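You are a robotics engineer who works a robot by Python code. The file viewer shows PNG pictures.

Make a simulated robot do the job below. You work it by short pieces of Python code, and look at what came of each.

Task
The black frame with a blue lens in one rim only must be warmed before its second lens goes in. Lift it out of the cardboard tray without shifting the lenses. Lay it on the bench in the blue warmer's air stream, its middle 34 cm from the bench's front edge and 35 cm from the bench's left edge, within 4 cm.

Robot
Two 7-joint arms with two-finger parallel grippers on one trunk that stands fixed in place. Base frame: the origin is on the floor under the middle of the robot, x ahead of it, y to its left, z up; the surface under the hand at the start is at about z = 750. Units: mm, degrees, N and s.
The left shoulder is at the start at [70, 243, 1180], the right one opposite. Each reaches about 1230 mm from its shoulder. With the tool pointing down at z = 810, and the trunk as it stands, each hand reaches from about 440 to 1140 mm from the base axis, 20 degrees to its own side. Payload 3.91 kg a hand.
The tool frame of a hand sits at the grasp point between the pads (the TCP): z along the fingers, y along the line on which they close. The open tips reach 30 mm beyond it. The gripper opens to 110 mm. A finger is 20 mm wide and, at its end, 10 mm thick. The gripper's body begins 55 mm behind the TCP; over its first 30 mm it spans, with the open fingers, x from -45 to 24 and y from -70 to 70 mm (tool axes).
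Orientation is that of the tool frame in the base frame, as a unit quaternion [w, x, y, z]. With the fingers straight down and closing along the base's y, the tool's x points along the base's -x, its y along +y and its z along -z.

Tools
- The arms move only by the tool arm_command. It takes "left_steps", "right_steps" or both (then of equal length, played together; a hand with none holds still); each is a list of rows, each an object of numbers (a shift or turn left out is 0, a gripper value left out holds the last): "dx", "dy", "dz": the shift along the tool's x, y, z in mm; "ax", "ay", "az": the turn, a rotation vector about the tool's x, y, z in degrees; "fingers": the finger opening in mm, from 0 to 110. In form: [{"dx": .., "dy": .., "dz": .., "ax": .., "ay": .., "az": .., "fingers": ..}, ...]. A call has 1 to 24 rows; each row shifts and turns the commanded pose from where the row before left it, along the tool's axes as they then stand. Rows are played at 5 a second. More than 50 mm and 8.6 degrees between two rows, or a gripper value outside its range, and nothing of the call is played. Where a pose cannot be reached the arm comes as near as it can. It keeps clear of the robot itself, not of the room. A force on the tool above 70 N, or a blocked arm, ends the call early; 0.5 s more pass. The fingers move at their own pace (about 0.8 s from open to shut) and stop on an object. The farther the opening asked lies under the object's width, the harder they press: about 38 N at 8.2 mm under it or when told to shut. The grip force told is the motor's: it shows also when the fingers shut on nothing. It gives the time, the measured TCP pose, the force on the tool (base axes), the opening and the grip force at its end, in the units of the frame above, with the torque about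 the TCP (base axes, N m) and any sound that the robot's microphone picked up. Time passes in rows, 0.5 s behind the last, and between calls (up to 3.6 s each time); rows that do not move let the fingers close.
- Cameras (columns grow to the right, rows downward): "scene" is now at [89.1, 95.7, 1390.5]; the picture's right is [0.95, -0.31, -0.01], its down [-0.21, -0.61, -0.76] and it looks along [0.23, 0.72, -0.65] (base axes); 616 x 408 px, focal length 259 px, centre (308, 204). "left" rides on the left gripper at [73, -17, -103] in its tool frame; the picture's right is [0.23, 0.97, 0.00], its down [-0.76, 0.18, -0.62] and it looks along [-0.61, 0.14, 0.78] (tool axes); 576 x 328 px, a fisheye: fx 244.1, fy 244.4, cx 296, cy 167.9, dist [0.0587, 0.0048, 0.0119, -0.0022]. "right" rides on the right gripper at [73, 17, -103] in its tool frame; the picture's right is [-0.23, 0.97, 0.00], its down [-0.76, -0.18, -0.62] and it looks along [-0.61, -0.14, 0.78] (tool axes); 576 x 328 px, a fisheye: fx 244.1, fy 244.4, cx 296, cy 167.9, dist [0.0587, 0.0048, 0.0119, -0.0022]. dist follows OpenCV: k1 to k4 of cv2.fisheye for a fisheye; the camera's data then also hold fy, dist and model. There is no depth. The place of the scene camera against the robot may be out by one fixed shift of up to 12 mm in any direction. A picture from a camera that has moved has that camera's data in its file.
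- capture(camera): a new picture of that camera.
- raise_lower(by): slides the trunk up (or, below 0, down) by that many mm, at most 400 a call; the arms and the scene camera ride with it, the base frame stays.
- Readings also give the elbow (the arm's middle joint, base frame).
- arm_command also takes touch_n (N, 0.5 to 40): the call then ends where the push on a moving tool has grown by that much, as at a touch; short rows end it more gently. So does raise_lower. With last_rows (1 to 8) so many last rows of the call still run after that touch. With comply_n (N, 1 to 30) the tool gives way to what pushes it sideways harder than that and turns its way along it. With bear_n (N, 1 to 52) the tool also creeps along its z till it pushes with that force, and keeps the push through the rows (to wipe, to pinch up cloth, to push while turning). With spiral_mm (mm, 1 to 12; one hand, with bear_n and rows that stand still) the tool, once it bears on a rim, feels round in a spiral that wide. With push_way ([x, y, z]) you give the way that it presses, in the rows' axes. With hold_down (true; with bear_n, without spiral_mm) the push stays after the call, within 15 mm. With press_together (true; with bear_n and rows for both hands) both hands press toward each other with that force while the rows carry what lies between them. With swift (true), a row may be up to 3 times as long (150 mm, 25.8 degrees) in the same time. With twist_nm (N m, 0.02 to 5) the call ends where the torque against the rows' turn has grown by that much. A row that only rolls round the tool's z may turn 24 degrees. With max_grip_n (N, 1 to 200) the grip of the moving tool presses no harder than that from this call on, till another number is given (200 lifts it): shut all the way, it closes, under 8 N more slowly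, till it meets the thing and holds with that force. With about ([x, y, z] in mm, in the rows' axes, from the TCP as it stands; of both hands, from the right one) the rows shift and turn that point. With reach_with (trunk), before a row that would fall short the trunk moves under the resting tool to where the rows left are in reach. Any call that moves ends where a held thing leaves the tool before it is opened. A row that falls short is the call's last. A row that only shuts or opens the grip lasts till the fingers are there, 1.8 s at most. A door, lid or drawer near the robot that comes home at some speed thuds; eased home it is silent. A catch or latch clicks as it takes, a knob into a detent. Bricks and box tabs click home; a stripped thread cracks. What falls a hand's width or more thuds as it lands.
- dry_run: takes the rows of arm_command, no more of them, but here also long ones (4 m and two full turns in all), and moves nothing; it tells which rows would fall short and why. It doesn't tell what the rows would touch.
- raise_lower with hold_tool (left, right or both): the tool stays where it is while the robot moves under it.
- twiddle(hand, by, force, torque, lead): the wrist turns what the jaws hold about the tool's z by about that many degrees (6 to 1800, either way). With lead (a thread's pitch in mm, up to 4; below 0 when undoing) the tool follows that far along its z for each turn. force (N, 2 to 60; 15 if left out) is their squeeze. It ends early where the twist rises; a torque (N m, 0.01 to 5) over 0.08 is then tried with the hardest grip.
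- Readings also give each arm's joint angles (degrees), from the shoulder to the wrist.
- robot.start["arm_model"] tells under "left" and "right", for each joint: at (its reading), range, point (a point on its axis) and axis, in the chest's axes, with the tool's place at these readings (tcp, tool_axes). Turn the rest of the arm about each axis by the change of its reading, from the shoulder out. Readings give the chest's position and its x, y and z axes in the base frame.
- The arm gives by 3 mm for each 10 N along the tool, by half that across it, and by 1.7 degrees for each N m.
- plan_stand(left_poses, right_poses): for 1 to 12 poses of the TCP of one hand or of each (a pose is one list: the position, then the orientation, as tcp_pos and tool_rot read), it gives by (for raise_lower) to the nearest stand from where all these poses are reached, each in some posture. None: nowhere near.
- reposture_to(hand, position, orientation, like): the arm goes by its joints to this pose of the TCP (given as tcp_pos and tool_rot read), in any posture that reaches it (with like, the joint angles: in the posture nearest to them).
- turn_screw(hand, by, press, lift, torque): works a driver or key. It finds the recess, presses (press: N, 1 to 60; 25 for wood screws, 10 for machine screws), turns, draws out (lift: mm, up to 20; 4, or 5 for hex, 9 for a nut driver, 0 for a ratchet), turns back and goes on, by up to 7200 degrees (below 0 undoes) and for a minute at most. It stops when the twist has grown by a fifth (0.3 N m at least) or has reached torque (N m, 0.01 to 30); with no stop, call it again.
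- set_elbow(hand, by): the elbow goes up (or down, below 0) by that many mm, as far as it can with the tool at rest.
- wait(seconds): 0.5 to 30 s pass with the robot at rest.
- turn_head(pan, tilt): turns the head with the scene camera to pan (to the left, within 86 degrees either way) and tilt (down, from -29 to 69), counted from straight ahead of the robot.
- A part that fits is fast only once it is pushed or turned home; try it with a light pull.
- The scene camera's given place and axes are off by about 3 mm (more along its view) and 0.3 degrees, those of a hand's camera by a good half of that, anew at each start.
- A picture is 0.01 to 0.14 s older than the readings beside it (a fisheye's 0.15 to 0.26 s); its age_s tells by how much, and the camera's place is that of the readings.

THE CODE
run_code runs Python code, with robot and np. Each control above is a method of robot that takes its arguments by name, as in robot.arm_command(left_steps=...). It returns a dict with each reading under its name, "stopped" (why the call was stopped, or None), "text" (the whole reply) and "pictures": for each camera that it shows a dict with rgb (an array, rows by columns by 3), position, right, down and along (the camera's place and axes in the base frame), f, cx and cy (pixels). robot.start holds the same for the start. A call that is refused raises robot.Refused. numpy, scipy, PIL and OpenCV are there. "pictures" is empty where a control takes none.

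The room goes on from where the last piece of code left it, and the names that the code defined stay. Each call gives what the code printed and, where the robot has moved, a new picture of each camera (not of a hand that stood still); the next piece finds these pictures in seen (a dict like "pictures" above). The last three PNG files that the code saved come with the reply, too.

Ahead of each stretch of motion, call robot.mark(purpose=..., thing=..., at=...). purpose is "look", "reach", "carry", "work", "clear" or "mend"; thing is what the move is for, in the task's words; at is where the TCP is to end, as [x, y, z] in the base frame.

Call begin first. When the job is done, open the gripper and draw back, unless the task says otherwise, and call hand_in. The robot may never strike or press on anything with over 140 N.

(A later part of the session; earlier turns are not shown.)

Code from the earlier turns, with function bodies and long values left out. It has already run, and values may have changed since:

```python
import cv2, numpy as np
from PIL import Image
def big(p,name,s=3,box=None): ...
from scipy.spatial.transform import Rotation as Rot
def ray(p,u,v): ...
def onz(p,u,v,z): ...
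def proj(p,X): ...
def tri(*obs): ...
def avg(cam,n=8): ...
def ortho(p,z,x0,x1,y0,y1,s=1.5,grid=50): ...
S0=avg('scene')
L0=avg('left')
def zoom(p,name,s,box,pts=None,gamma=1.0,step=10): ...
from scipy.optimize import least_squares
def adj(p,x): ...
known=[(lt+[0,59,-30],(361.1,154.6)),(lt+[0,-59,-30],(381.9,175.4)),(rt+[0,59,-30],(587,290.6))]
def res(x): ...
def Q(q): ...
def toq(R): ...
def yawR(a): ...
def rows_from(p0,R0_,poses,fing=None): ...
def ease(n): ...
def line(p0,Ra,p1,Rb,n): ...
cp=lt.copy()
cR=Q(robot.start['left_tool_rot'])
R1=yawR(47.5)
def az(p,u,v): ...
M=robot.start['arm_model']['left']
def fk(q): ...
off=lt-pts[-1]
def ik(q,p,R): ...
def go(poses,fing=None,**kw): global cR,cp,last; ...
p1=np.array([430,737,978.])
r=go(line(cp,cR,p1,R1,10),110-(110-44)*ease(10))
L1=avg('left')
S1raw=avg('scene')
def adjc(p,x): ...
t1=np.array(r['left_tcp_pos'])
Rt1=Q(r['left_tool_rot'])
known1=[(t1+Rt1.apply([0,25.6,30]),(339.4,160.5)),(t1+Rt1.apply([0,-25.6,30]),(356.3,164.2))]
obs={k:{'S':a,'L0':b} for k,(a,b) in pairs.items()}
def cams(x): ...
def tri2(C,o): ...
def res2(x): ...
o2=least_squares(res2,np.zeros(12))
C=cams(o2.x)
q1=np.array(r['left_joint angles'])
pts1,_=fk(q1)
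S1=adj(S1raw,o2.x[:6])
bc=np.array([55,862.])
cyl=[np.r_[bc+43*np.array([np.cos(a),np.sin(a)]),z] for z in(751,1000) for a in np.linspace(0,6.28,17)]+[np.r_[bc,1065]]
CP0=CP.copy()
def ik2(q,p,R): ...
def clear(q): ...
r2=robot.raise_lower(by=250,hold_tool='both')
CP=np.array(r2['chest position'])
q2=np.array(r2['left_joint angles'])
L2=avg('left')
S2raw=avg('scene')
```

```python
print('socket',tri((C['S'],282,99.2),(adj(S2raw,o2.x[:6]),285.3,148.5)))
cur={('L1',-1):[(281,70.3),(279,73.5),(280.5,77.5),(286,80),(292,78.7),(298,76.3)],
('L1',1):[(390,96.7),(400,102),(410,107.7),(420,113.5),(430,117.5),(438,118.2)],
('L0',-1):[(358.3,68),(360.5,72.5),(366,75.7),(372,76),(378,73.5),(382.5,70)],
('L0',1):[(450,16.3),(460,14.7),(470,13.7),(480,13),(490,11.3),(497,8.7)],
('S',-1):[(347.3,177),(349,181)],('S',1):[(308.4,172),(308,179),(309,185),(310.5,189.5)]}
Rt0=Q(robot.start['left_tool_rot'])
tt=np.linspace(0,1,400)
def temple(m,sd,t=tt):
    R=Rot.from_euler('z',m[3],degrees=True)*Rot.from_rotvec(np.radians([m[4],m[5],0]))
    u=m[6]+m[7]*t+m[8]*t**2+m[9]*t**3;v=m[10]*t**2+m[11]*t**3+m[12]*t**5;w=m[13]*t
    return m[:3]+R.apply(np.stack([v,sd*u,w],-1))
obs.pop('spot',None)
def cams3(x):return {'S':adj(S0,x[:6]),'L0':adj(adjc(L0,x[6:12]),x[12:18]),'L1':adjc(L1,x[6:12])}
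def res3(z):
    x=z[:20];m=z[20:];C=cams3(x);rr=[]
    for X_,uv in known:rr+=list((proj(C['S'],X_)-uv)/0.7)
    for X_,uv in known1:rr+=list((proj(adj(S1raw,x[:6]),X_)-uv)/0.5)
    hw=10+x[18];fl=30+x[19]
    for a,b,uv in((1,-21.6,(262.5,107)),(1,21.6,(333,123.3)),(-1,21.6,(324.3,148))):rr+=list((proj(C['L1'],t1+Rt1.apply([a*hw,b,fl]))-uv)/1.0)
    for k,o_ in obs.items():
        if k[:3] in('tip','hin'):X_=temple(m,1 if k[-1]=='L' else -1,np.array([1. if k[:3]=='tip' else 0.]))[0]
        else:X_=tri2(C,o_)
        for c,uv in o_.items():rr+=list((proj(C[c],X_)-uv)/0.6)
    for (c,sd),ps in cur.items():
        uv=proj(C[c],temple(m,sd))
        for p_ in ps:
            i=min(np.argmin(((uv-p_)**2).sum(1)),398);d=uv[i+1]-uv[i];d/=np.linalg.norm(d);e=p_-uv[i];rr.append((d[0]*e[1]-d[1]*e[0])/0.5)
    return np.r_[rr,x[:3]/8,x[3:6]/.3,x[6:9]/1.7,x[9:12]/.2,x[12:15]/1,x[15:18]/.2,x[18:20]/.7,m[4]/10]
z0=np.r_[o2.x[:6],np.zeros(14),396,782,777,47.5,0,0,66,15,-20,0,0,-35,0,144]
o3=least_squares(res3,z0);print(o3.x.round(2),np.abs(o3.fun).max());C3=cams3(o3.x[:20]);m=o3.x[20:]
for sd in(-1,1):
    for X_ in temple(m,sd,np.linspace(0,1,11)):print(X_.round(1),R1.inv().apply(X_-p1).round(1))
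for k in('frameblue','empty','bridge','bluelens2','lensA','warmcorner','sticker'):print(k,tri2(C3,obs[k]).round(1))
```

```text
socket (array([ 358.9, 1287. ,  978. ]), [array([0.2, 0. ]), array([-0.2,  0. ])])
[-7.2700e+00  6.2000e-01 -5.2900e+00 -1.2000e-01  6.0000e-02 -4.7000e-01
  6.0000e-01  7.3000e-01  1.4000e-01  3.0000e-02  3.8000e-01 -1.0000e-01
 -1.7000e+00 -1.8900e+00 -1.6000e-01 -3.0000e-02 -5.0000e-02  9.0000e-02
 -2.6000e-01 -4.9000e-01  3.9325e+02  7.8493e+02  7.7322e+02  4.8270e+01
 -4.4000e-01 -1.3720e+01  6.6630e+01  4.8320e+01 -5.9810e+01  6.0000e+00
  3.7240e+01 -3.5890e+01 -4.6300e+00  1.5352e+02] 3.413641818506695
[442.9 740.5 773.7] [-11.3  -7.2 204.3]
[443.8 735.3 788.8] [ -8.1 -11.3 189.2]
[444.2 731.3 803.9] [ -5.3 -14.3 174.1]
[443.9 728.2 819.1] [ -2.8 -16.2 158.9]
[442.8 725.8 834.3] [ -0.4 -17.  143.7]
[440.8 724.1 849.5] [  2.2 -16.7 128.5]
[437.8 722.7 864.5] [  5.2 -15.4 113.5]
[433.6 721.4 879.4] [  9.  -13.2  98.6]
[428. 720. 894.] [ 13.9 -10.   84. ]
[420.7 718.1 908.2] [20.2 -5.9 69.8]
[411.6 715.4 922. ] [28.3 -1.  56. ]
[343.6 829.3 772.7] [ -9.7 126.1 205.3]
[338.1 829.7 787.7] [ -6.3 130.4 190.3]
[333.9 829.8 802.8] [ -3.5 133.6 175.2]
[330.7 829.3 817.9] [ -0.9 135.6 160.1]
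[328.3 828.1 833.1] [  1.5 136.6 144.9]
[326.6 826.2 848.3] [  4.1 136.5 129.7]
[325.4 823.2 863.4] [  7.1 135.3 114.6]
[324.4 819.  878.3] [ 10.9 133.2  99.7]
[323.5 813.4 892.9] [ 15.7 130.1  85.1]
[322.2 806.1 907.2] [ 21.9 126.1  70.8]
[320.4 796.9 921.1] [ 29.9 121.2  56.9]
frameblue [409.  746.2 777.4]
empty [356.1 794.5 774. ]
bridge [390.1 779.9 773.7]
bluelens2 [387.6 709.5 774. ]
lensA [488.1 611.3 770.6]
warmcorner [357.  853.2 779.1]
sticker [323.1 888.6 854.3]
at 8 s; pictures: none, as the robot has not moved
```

```python
Rg=yawR(48.2)*Rot.from_euler('x',8,degrees=True)
pg=p1+R1.apply([3,-12,93])
print(pg)
cen=temple(m,1,np.array([0.]))[0]/2+temple(m,-1,np.array([0.]))[0]/2
cen=(tri2(C3,obs['frameblue'])+tri2(C3,obs['empty']))/2;print(cen)
def bench(d,l):
    s=853+d*2**.5;df=904-l*2**.5;return np.array([(s-df)/2,(s+df)/2,751])
print(bench(340,350))
off=np.array(r2['left_tcp_pos'])-fk(q2)[0][-1]
for turn in(-93,87):
    Rz=Rot.from_euler('z',turn,degrees=True);pp=bench(345,350)+[0,0,3]+Rz.apply(pg-cen)
    W=[(p1,R1),(pg,Rg),(pg+[0,0,60],Rg),((pg+pp)/2+[0,0,100],Rot.from_euler('z',turn/2,degrees=True)*Rg),(pp+[0,0,100],Rz*Rg),(pp,Rz*Rg)];q=q2.copy()
    for (a,Ra),(b,Rb) in zip(W,W[1:]):
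        for p,R in line(a,Ra,b,Rb,5):q=ik2(q,p,R)
        print(turn,b.round(),q.round(),clear(q))
```

```text
[436.82055742 726.6810855  885.        ]
[382.52494965 770.34975495 775.7045144 ]
[462.40367902 871.42893219 751.        ]
-93 [437. 727. 885.] [-39.  58.  24. 104.  67. -72.  47.] (76, 56, array([ -74.,  710., 1197.]))
-93 [437. 727. 945.] [-43.  59.  31. 109.  69. -77.  48.] (93, 46, array([ -83.,  716., 1215.]))
-93 [428. 775. 974.] [-49.  65.  36. 103.  79. -80.  -2.] (117, 39, array([ -66.,  742., 1269.]))
-93 [419. 823. 963.] [-52.  70.  35.  97.  80. -80. -51.] (134, 46, array([ -40.,  758., 1304.]))
-93 [419. 823. 863.] [-43.  74.  15.  90.  83. -67. -52.] (112, 71, array([   3.,  766., 1305.]))
87 [437. 727. 885.] [-39.  58.  24. 104.  67. -72.  47.] (76, 56, array([ -74.,  710., 1197.]))
87 [437. 727. 945.] [-43.  59.  31. 109.  69. -77.  48.] (93, 46, array([ -83.,  716., 1215.]))
87 [475. 827. 974.] [-34.  59.  32.  99.  65. -81.  83.] (81, 70, array([ -46.,  718., 1197.]))
87 [512. 927. 963.] [-19.  61.  24.  83.  59. -82. 118.] (78, 114, array([  22.,  723., 1184.]))
87 [512. 927. 863.] [-14.  57.  16.  76.  56. -75. 116.] (63, 140, array([  38.,  704., 1146.]))
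at 8 s; pictures: none, as the robot has not moved
```

```python
robot.mark(purpose='reach',thing='black frame with one blue lens',at=pg.round().tolist())
r3=go(line(cp,cR,pg,Rg,9),44-18*ease(9)**2)
L3raw=avg('left');L3=adjc(L3raw,o3.x[6:12])
t3=np.array(r3['left_tcp_pos']);Rt3=Q(r3['left_tool_rot'])
mp=list(temple(m,1,np.linspace(0,1,11)))+list(temple(m,-1,np.linspace(0,1,11)))
zoom(L3,'a.png',5,(220,40,540,240),mp,0.6)
zoom(L3,'b.png',11,(235,60,375,190),None,0.6)
```

```text
{'stopped': None, 't': 9.7, 'left_tcp_pos': [435.4, 725.9, 886.9], 'left_tool_rot': [0.027, -0.409, 0.91, -0.064], 'left_ft_force': [-0.5, 0.0, 0.5], 'left_wrist_torque': [0.0, -0.01, 0.0], 'left_opening': 27.2, 'left_grasp_force': 0.1, 'left_joint angles': [-39.2, 58.1, 24.0, 104.6, 66.5, -72.5, 47.2], 'left_elbow': [-75.6, 709.0, 1197.6], "left joints allow a turn about the tool's z of": [220.0, -240.0], 'chest position': [10.1, 5.8, 1430.0]}
at 10 s; pictures: scene, left, a.png, b.png
```

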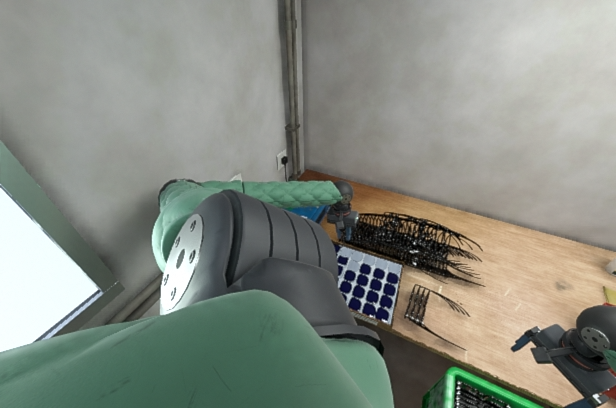

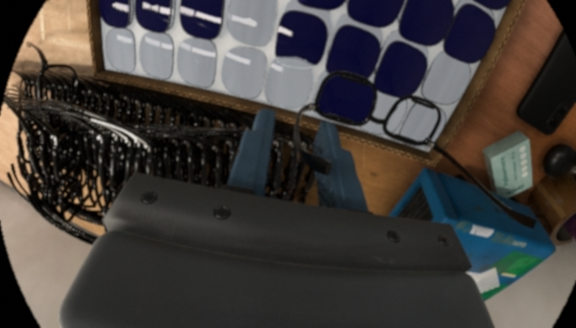

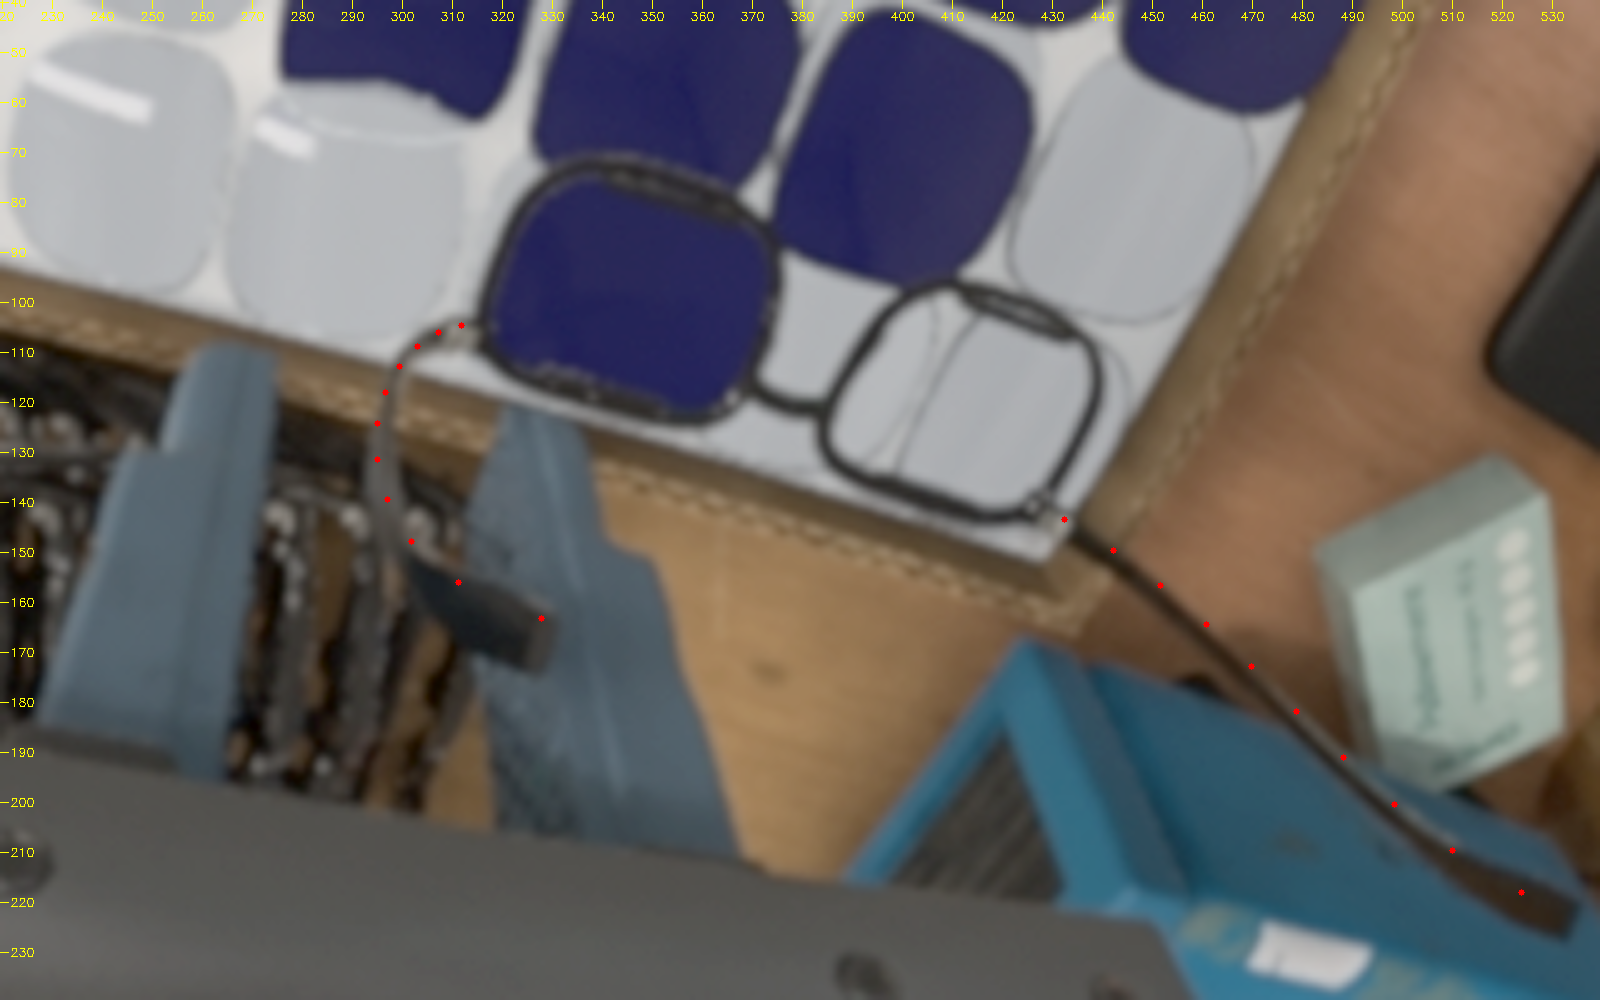

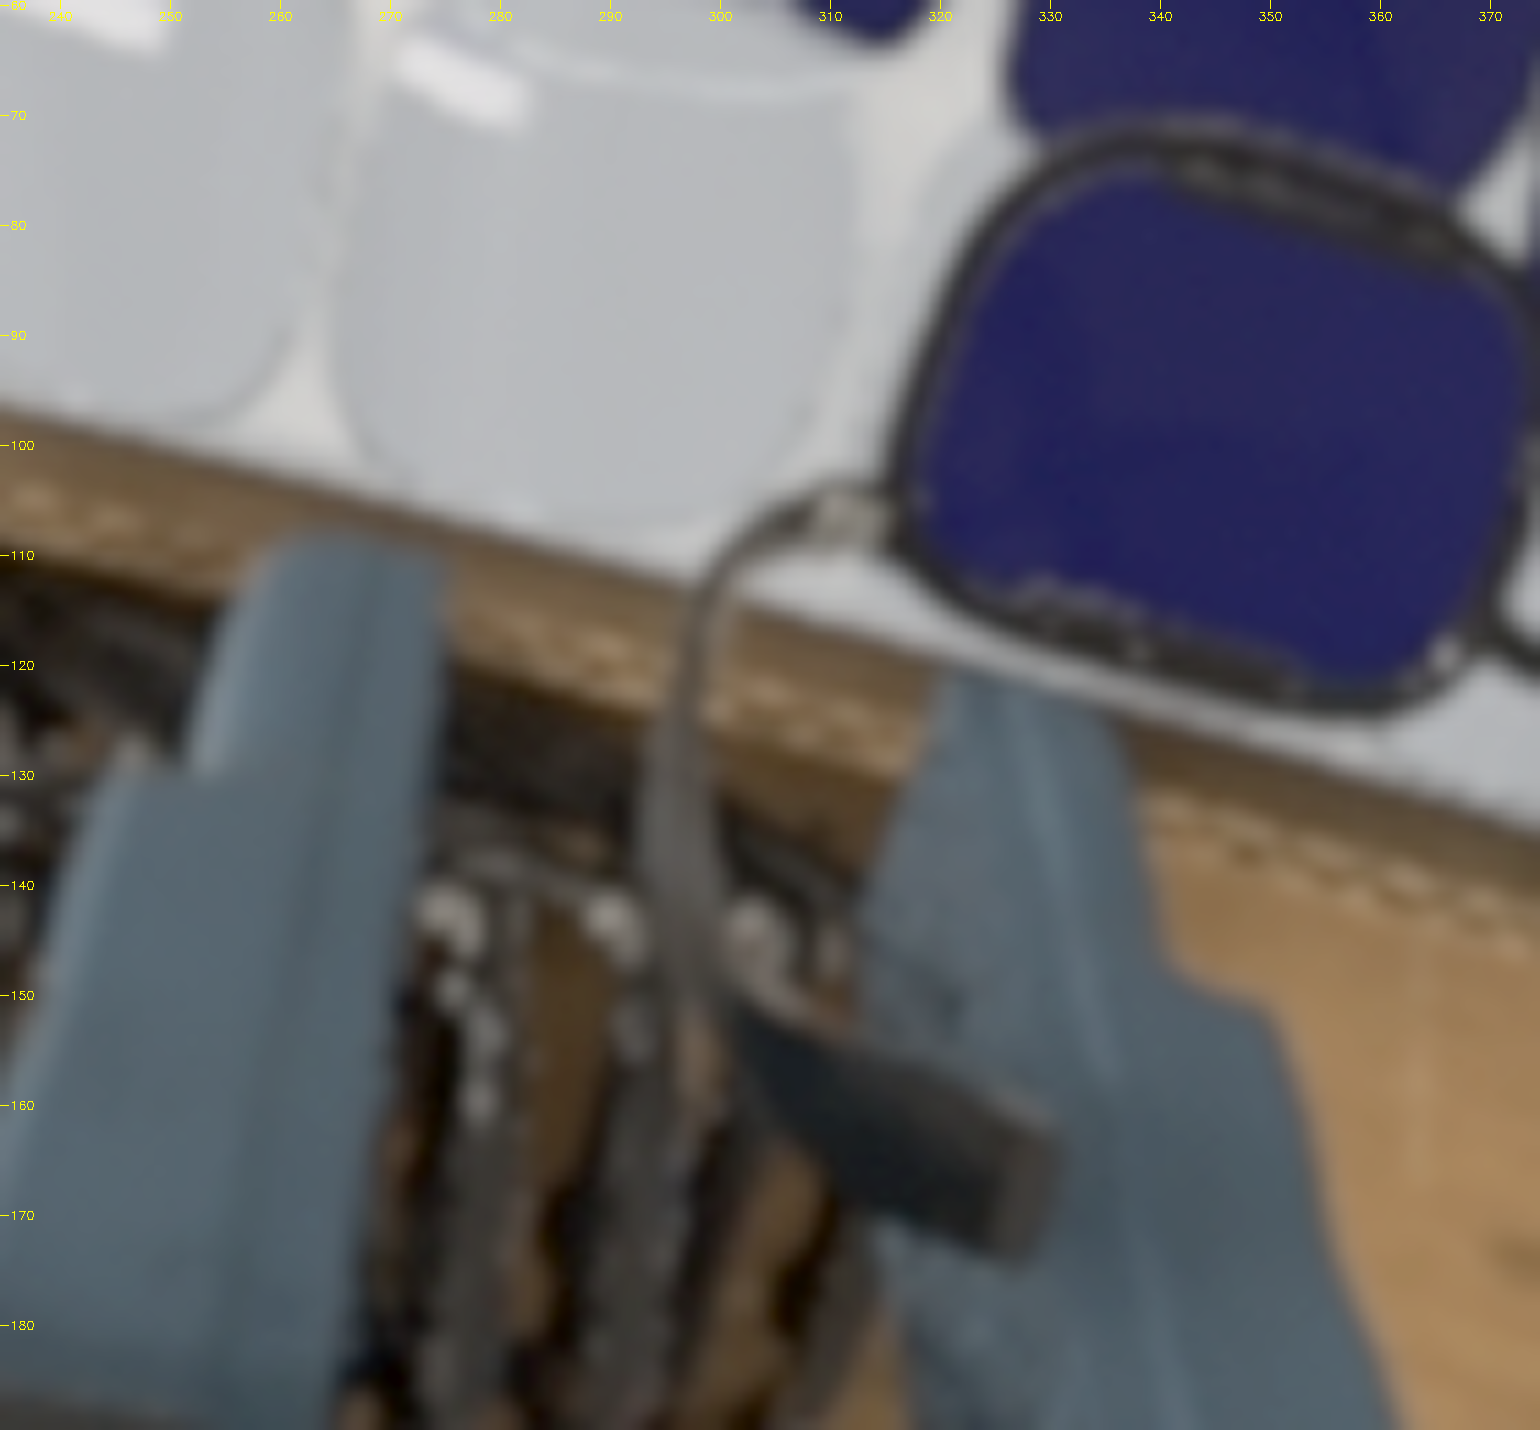

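```python
cur[('L3',-1)]=[(304,107.7),(299,113),(296.5,122),(295.8,132),(296.3,142),(298.5,151),(305,158.5),(316,164)]
cur[('L3',1)]=[(442,151),(460,166),(480,185),(500,204),(512,213.5),(524,220)]
obs['tipR']['L3']=(328,167.7);obs['tipL']['L3']=(534,223.7);obs['hingeR']['L3']=(311.5,106.3);obs['hingeL']['L3']=(431,144)
obs['frameblue']['L3']=(346,97.5);obs['empty']['L3']=(412,120);obs['bridge']['L3']=(376,120);obs['warmcorner']['L3']=(424.5,167.5);obs['sticker']['L3']=(481,230.5)
def cams3(x):return {'S':adj(S0,x[:6]),'L0':adj(adjc(L0,x[6:12]),x[12:18]),'L1':adjc(L1,x[6:12]),'L3':adj(adjc(L3raw,x[6:12]),E)}
def res4(z):
    global E
    E=z[-6:];rr=list(res3(z[:-6]))+list(E[:3]/.8)+list(E[3:]/.2)
    hw=10+z[18];fl=30+z[19]
    for a,b,uv in((1,-13.6,(275,110.3)),(1,13.6,(320.3,120.7)),(-1,13.6,(312.5,145))):rr+=list((proj(adjc(L3raw,z[6:12]),t3+Rt3.apply([a*hw,b,fl]))-uv)/0.7)
    return np.array(rr)
o4=least_squares(res4,np.r_[o3.x,np.zeros(6)],loss='soft_l1');res4(o4.x);np.set_printoptions(suppress=True);print(o4.x.round(2),np.abs(o4.fun).max())
m=o4.x[20:-6];C4=cams3(o4.x[:20]);HX=o4.x[6:12]
def totool(X_):
    c=adjc(L3raw,HX)['position'];Y=Rot.from_rotvec(np.radians(E[3:])).inv().apply(X_-c-E[:3])+c
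    return Rt3.inv().apply(Y-t3)
for X_ in temple(m,-1,np.linspace(0,1,16)):print(X_.round(1),totool(X_).round(1))
for k in('frameblue','empty','bridge','warmcorner','sticker'):print(k,tri2(C4,obs[k]).round(1),totool(tri2(C4,obs[k])).round(1))
print(temple(m,1,np.array([0,1.])))
```

```text
[ -8.48   0.31  -5.57  -0.14  -0.01  -0.45   0.89   0.01   0.08  -0.07
   0.41  -0.1   -1.71  -2.07  -0.05  -0.07  -0.01   0.08  -0.5   -0.74
 392.77 784.05 775.64  48.23  -1.14 -14.19  66.54  44.77 -48.52  -0.66
  35.75 -28.56  -9.28 148.58  -1.27  -3.32   0.14   0.68   0.13  -0.06] 4.329098653541716
[442.3 739.6 776.9] [-16.9  18.5 109.3]
[442.7 736.2 786.6] [-14.6  14.7 100. ]
[442.9 733.2 796.4] [-12.6  11.4  90.6]
[443.  730.8 806.2] [-10.9   8.4  81.1]
[442.8 728.7 816. ] [-9.2  5.9 71.5]
[442.4 726.9 825.8] [-7.7  3.8 61.8]
[441.7 725.5 835.7] [-6.2  2.1 52.1]
[440.6 724.4 845.5] [-4.7  0.9 42.4]
[439.1 723.4 855.3] [-3.   0.1 32.6]
[437.2 722.6 865. ] [-1.2 -0.2 22.8]
[434.7 721.9 874.6] [ 1.  -0.1 13.1]
[431.6 721.1 884.2] [3.6 0.4 3.4]
[427.8 720.3 893.5] [ 6.7  1.5 -6.2]
[423.2 719.2 902.7] [ 10.5   3.  -15.7]
[417.7 717.7 911.7] [ 15.2   4.9 -25. ]
[411.2 715.8 920.4] [ 20.9   7.3 -34.1]
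frameblue [408.5 746.3 776.3] [  0.5  48.1 106. ]
empty [355.7 795.1 772.3] [ -0.7 119.8 100.7]
bridge [389.9 780.2 773.1] [-12.4  84.6 104.6]
warmcorner [356.5 853.7 778.2] [-45.  157.1  90.1]
sticker [322.6 889.5 853.1] [-49.6 196.2   9.4]
[[343.26556026 828.4875202  774.33654344]
 [318.7682384  798.80909735 917.93210876]]
at 10 s; pictures: none, as the robot has not moved
```

```python
pg2=cp+cR.apply([-2.5,0.5,0]);Rg2=cR*Rot.from_euler('x',1.5,degrees=True)
robot.mark(purpose='reach',thing='black frame with one blue lens',at=pg2.round().tolist())
poses=line(cp,cR,pg2,Rg2,3)+[(pg2,Rg2)]*3
r4=go(poses,[21,15,10,5,0,0],max_grip_n=12)
print([l for l in r4['text'].split('\n') if not l.startswith(('left','right','chest'))])
L4=adjc(avg('left'),HX)
zoom(L4,'a.png',5,(220,40,540,240),None,0.6)
```

```text
{'stopped': None, 't': 11.8, 'left_tcp_pos': [436.6, 725.9, 886.2], 'left_tool_rot': [0.034, -0.407, 0.909, -0.077], 'left_ft_force': [-0.4, 0.3, -0.1], 'left_mean force': [-0.42, -0.09, 0.22], 'left_wrist_torque': [-0.02, 0.01, -0.02], 'left_opening': 3.1, 'left_grasp_force': 11.5, 'left_joint angles': [-39.1, 57.4, 24.5, 104.2, 67.2, -71.8, 46.0], 'left_elbow': [-78.8, 708.2, 1193.7], "left joints allow a turn about the tool's z of": [220.0, -240.0], 'chest position': [9.9, 5.8, 1430.0]}
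['t: 11.8', 'trunk travel left (down, up): [-875.0, 65.0]', 'head pan, tilt: [71.8, 40.0]']
at 12 s; pictures: scene, left, a.png
```

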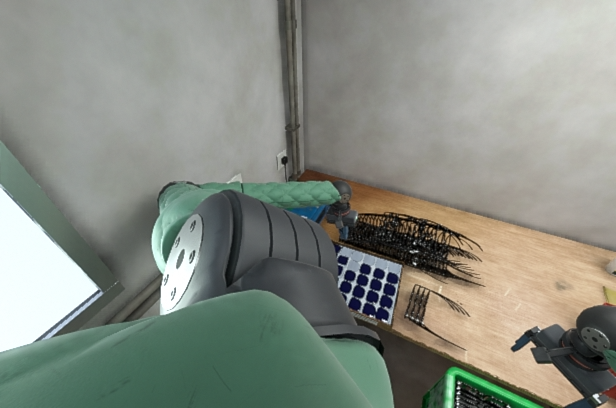

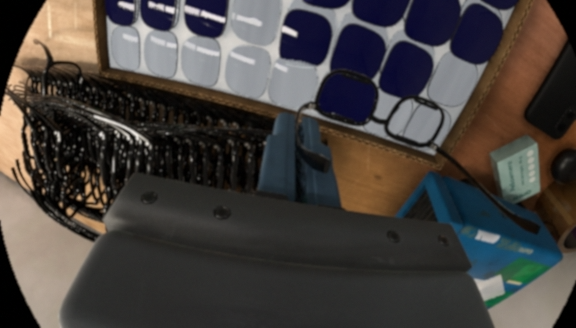

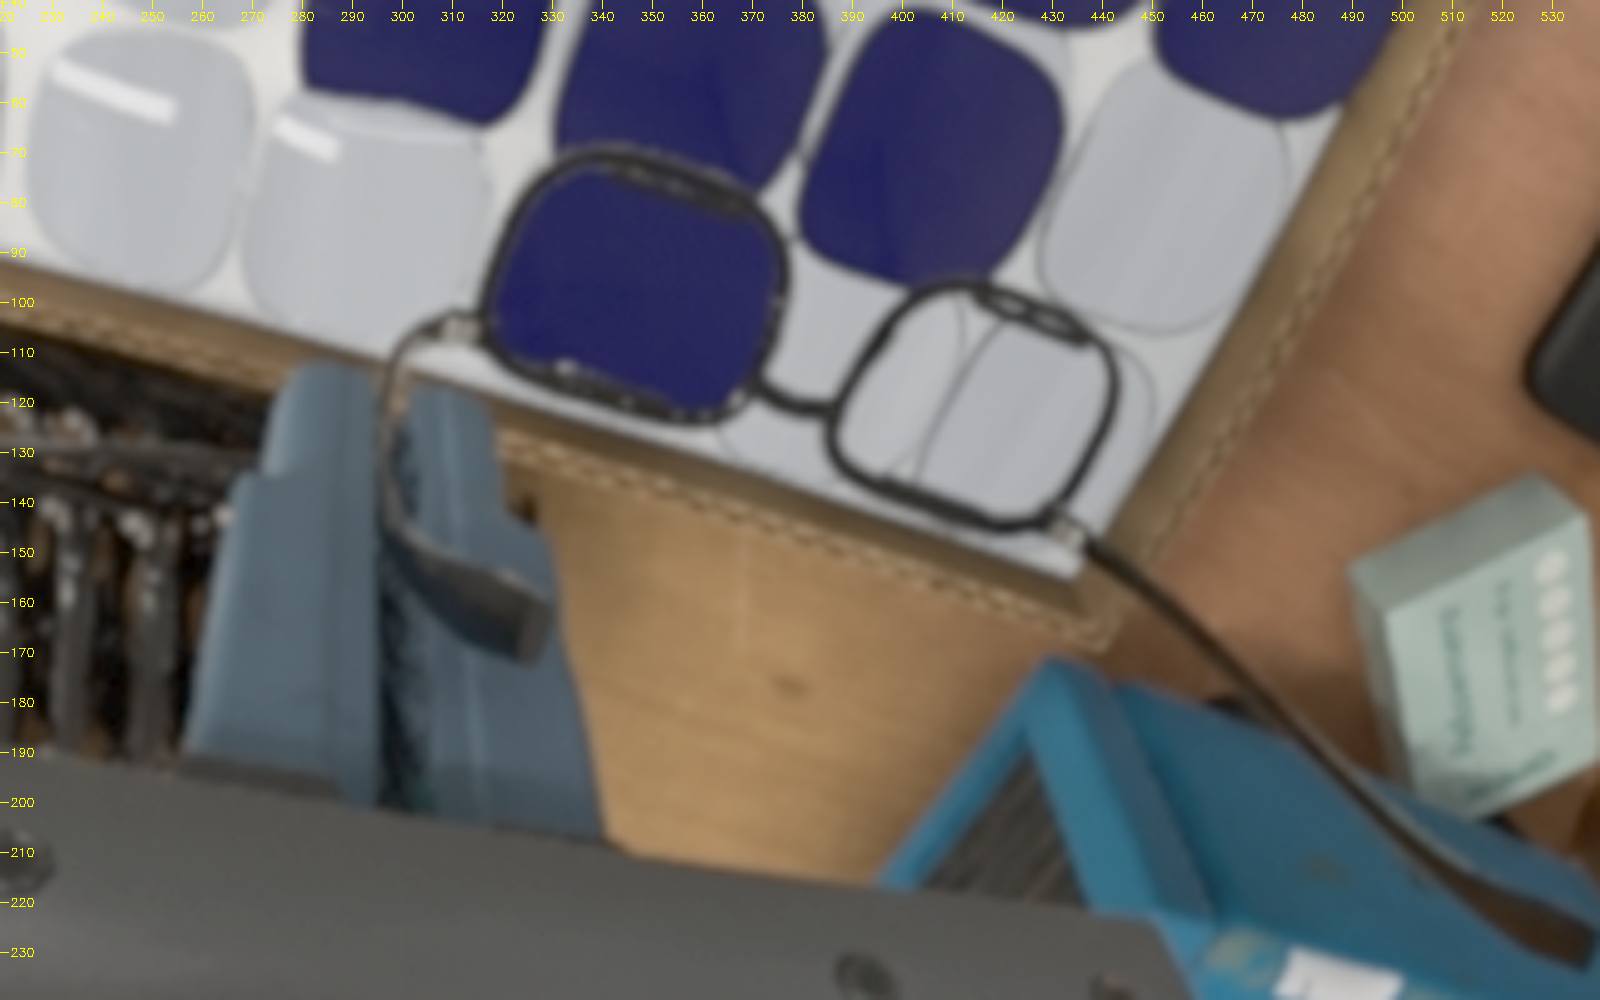

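```python
pl=pg2+[0,0,80]
robot.mark(purpose='carry',thing='black frame with one blue lens',at=pl.round().tolist())
r5=go(line(cp,cR,pl,cR,9))
print([l for l in r5['text'].split('\n') if not l.startswith(('left','right','chest'))])
L5=adjc(avg('left'),HX);S5=adj(avg('scene'),o4.x[:6])
zoom(L5,'a.png',5,(220,20,550,240),None,0.6)
zoom(S5,'b.png',9,(280,180,400,280),None,0.7)
```

```text
{'stopped': None, 't': 14.4, 'left_tcp_pos': [436.8, 728.6, 965.5], 'left_tool_rot': [0.034, -0.407, 0.91, -0.076], 'left_ft_force': [-0.6, 0.2, -0.3], 'left_wrist_torque': [-0.04, -0.03, -0.05], 'left_opening': 3.1, 'left_grasp_force': 11.2, 'left_joint angles': [-43.1, 58.2, 34.3, 109.7, 70.3, -78.4, 47.7], 'left_elbow': [-90.0, 714.0, 1216.1], "left joints allow a turn about the tool's z of": [220.0, -150.0], 'chest position': [9.8, 5.8, 1429.8]}
['t: 14.4', 'trunk travel left (down, up): [-875.0, 65.0]', 'head pan, tilt: [71.8, 40.0]']
at 14 s; pictures: scene, left, a.png, b.png
```

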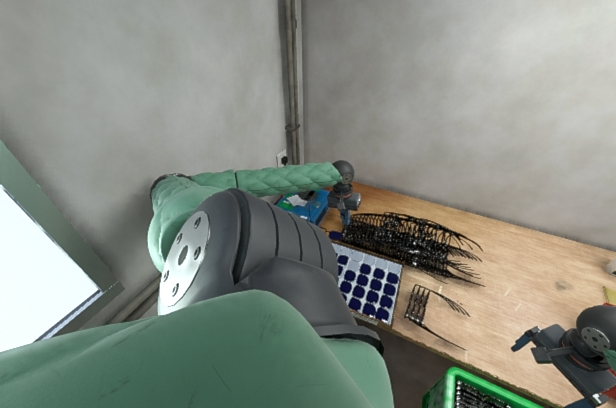

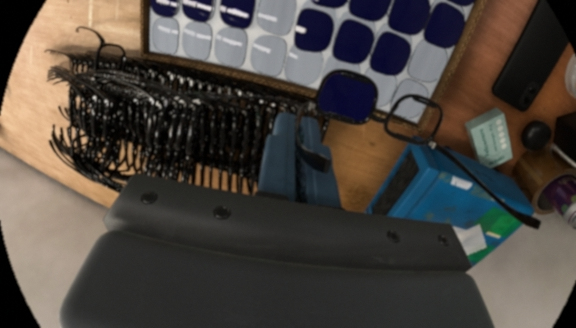

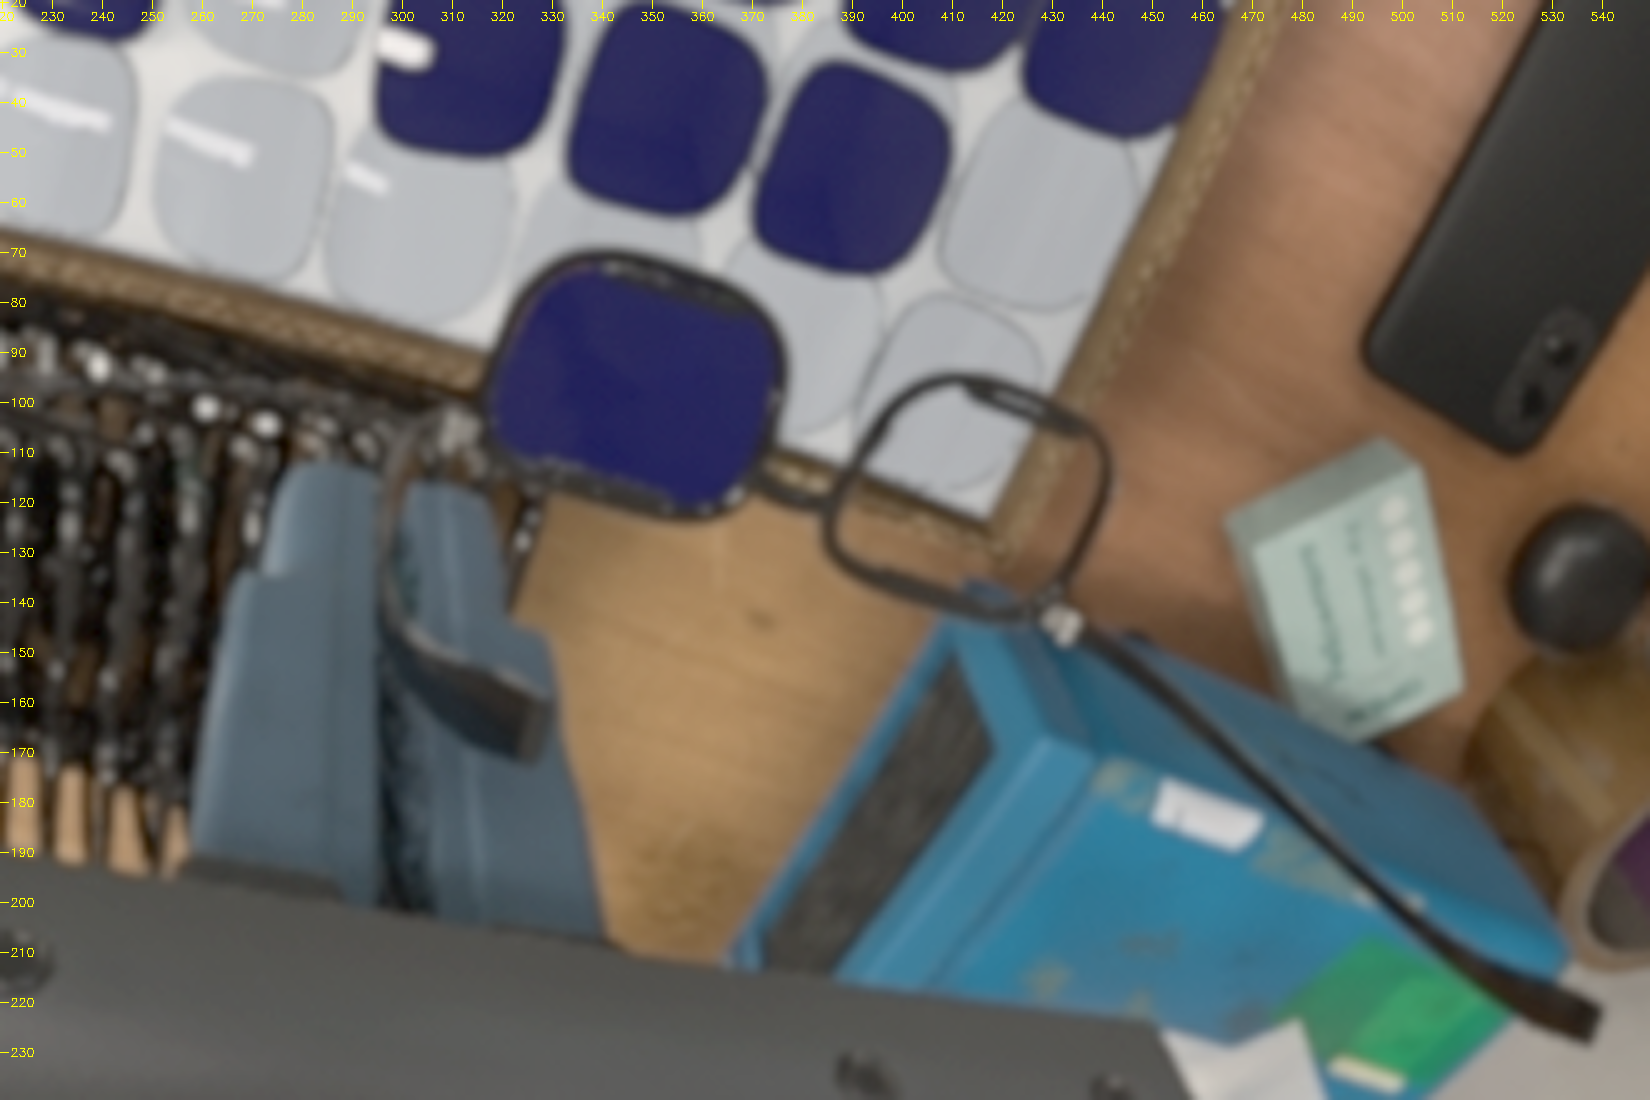

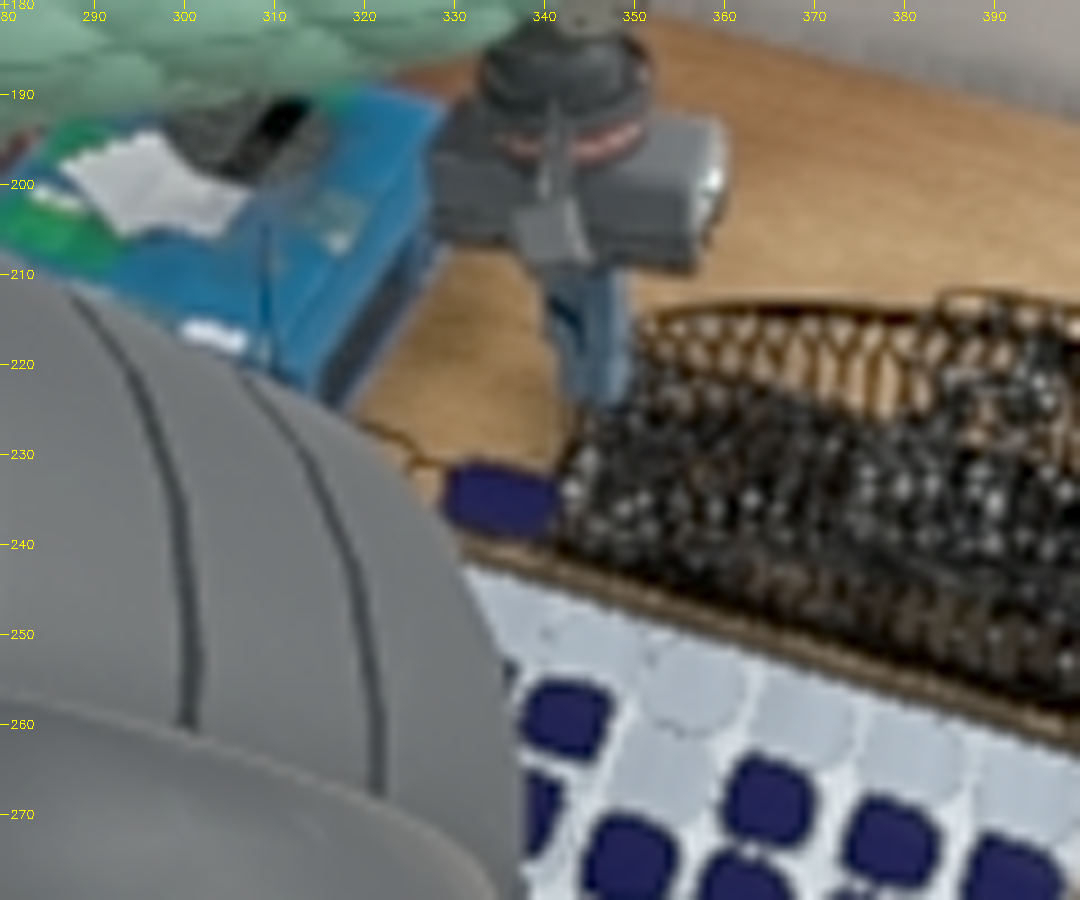

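```python
names=['hingeR','hingeL','tipR','tipL','frameblue','empty','bridge']
FW={'hingeR':temple(m,-1)[0],'hingeL':temple(m,1)[0],'tipR':temple(m,-1)[-1],'tipL':temple(m,1)[-1]}
for k in names[4:]:FW[k]=tri2(C4,obs[k])
FT=np.array([totool(FW[k]) for k in names])
u3=np.array([obs[k]['L3'] for k in names]);u5=np.array([(311,105.5),(432,144.5),(326.5,165.5),(539,224.5),(347,96.2),(413.3,118.7),(377.5,118.7)])
c3=adjc(L3raw,HX);pt=lambda T:proj(c3,t3+Rt3.apply(T))
mv=lambda x,T:Rot.from_rotvec(np.radians(x[3:])).apply(T)+x[:3]
o5=least_squares(lambda x:np.r_[((pt(mv(x,FT))-pt(FT))-(u5-u3)).ravel(),x*0.1],np.zeros(6));print(o5.x.round(2),o5.fun.round(1))
FH=mv(o5.x,FT);cH=(FH[4]+FH[5])/2
now=cp+cR.apply(FH);print(now.round(1))
w=(now[1]-now[0])+(now[3]-now[2]);w/=np.linalg.norm(w);print('width axis',w,np.degrees(np.arctan2(w[1],w[0])),np.degrees(np.arcsin(w[2])))
wh=np.r_[w[:2],0];wh/=np.linalg.norm(wh)
Rlev=Rot.from_rotvec(np.cross(w,wh))
turn=224.5-np.degrees(np.arctan2(w[1],w[0]))
Rp=Rot.from_euler('z',turn,degrees=True)*Rlev*cR
c0=cp+cR.apply(cH);c1=bench(342,350)+[0,0,22]
N=22;sm=lambda t:(lambda s:s*s*(3-2*s))(np.clip(t,0,1))
rv=(cR.inv()*Rp).as_rotvec();poses=[]
ring=np.array([FH[i]+[27*np.cos(a),30*np.sin(a),0] for i in(4,5) for a in np.linspace(0,6.28,16)])
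allH=np.r_[ring,mv(o5.x,np.array([totool(x) for sd in(1,-1) for x in temple(m,sd,np.linspace(0,1,10))]))]
for i in range(1,N+1):
    t=i/N;s=sm(t/0.72);R=cR*Rot.from_rotvec(rv*sm(t/0.72))
    c=c0+(c1-c0)*[s,s,sm((t-0.52)/0.48)]+[0,0,10*np.sin(np.pi*min(t/0.65,1))]
    poses.append((c-R.apply(cH),R));Wd=poses[-1][0]+R.apply(allH)
    d=(Wd[:,0]+Wd[:,1]-853)/1.414;l=(904-Wd[:,1]+Wd[:,0])/1.414;z=Wd[:,2];P0=lambda a:np.maximum(a,0)
    print(i,poses[-1][0].round(),'warmer',np.sqrt(P0(250-d)**2+P0(l-295)**2+P0(z-858)**2).min().round(),'heap',np.sqrt(P0(255-d)**2+P0(405-l)**2+P0(z-810)**2).min().round(),'tray',np.hypot(P0(d-255),P0(z-785)).min().round())
rows=rows_from(cp,cR,poses);print(max(np.linalg.norm([r_['ax'],r_['ay'],r_['az']]) for r_ in rows))
print(robot.dry_run(left_steps=rows)['text'])
```

```text
[ 2.47 -1.43 -2.32 -0.32 -0.14  0.  ] [ 0.4 -0.4  0.7 -0.7  0.1 -0.  -0.1  0.1 -0.6  0.   0.1  0.6 -0.6  0.5
  0.2 -0.1 -0.2 -0.  -0.   0. ]
[[448.  739.7 856.7]
 [349.3 828.7 850. ]
 [413.8 719.1 999.9]
 [321.6 802.2 993.6]
 [414.3 746.5 855.1]
 [361.7 795.2 848.9]
 [395.8 780.3 850.8]]
width axis [-0.74194689  0.66855104 -0.0505403 ] 137.9787235343917 -2.896980321565236
1 [440. 731. 967.] warmer 20.0 heap 48.0 tray 61.0
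2 [444. 737. 969.] warmer 20.0 heap 50.0 tray 63.0
3 [451. 746. 971.] warmer 18.0 heap 52.0 tray 65.0
4 [460. 758. 972.] warmer 15.0 heap 54.0 tray 67.0
5 [469. 773. 973.] warmer 12.0 heap 55.0 tray 69.0
6 [478. 790. 974.] warmer 10.0 heap 54.0 tray 70.0
7 [487. 809. 974.] warmer 10.0 heap 54.0 tray 70.0
8 [495. 828. 973.] warmer 10.0 heap 54.0 tray 70.0
9 [501. 848. 972.] warmer 11.0 heap 53.0 tray 70.0
10 [505. 866. 971.] warmer 15.0 heap 53.0 tray 69.0
11 [509. 883. 969.] warmer 20.0 heap 52.0 tray 68.0
12 [511. 897. 966.] warmer 22.0 heap 51.0 tray 66.0
13 [512. 909. 960.] warmer 24.0 heap 47.0 tray 61.0
14 [513. 918. 951.] warmer 26.0 heap 41.0 tray 54.0
15 [513. 923. 941.] warmer 27.0 heap 35.0 tray 46.0
16 [513. 924. 930.] warmer 28.0 heap 30.0 tray 38.0
17 [513. 924. 919.] warmer 28.0 heap 27.0 tray 29.0
18 [513. 924. 908.] warmer 28.0 heap 27.0 tray 23.0
19 [513. 924. 898.] warmer 28.0 heap 27.0 tray 20.0
20 [513. 924. 890.] warmer 28.0 heap 27.0 tray 20.0
21 [513. 924. 884.] warmer 28.0 heap 27.0 tray 17.0
22 [513. 924. 882.] warmer 28.0 heap 27.0 tray 16.0
8.163042097158959
every row is in reach
at 14 s; pictures: scene
```

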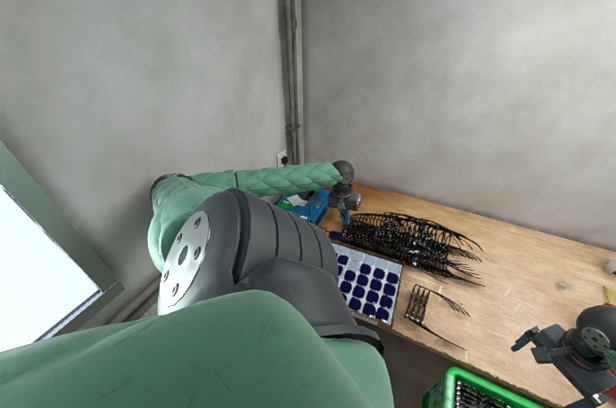

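```python
N=24;poses=[];mn=[]
for i in range(1,N+1):
    t=i/N;s=sm((t-0.05)/0.70);R=cR*Rot.from_rotvec(rv*sm(t/0.70))
    c=c0+(c1-c0)*[s,s,sm((t-0.52)/0.48)]+[0,0,16*np.sin(np.pi*min(t/0.68,1))]
    poses.append((c-R.apply(cH),R));Wd=poses[-1][0]+R.apply(allH)
    d=(Wd[:,0]+Wd[:,1]-853)/1.414;l=(904-Wd[:,1]+Wd[:,0])/1.414;z=Wd[:,2]
    mn.append(np.sqrt(P0(250-d)**2+P0(l-295)**2+P0(z-858)**2).min())
print(np.round(mn));assert min(mn)>17
robot.mark(purpose='carry',thing='black frame with one blue lens',at=poses[-1][0].round().tolist())
r6=go(poses)
print([l for l in r6['text'].split('\n') if not l.startswith(('left','right','chest'))])
L6=adjc(avg('left'),HX);S6=adj(avg('scene'),o4.x[:6])
zoom(L6,'a.png',3,(0,0,576,328),None,0.6,20)
zoom(S6,'b.png',9,(280,170,400,270),None,0.7)
Image.fromarray(np.hstack([ortho(p_,751,340,600,750,1050,3) for p_ in (L5,L6)])).save('c.png')
```

```text
[22. 24. 24. 23. 21. 19. 18. 16. 16. 17. 20. 22. 24. 26. 27. 28. 28. 28.
 28. 28. 28. 28. 28. 28.]
Traceback (most recent call last):
  File "code22", line 9, in <module>
    print(np.round(mn));assert min(mn)>17
                               ^^^^^^^^^^
AssertionError
at 14 s; pictures: none, as the robot has not moved
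```

```python
poses=[(p_+[0,0,6*np.sin(np.pi*min((i+1)/N/0.68,1))],R_) for i,(p_,R_) in enumerate(poses)]
robot.mark(purpose='carry',thing='black frame with one blue lens',at=poses[-1][0].round().tolist())
r6=go(poses)
print([l for l in r6['text'].split('\n') if not l.startswith(('left','right','chest'))])
L6=adjc(avg('left'),HX);S6=adj(avg('scene'),o4.x[:6])
zoom(L6,'a.png',3,(0,0,576,328),None,0.6,20)
zoom(S6,'b.png',9,(280,170,400,270),None,0.7)
Image.fromarray(np.hstack([ortho(p_,751,340,600,750,1050,3) for p_ in (L5,L6)])).save('c.png')
```

```text
{'stopped': None, 't': 19.6, 'left_tcp_pos': [512.2, 923.2, 884.6], 'left_tool_rot': [-0.052, 0.921, -0.386, 0.024], 'left_ft_force': [1.0, 0.6, 0.3], 'left_wrist_torque': [0.05, 0.0, 0.0], 'left_opening': 3.1, 'left_grasp_force': 11.8, 'left_joint angles': [-15.5, 59.3, 16.2, 77.8, 58.5, -76.1, 116.2], 'left_elbow': [36.1, 713.6, 1162.5], "left joints allow a turn about the tool's z of": [290.0, -140.0], 'chest position': [9.2, 7.4, 1429.8]}
['t: 19.6', 'trunk travel left (down, up): [-875.0, 65.0]', 'head pan, tilt: [71.8, 40.0]']
at 20 s; pictures: scene, left, a.png, b.png, c.png
```

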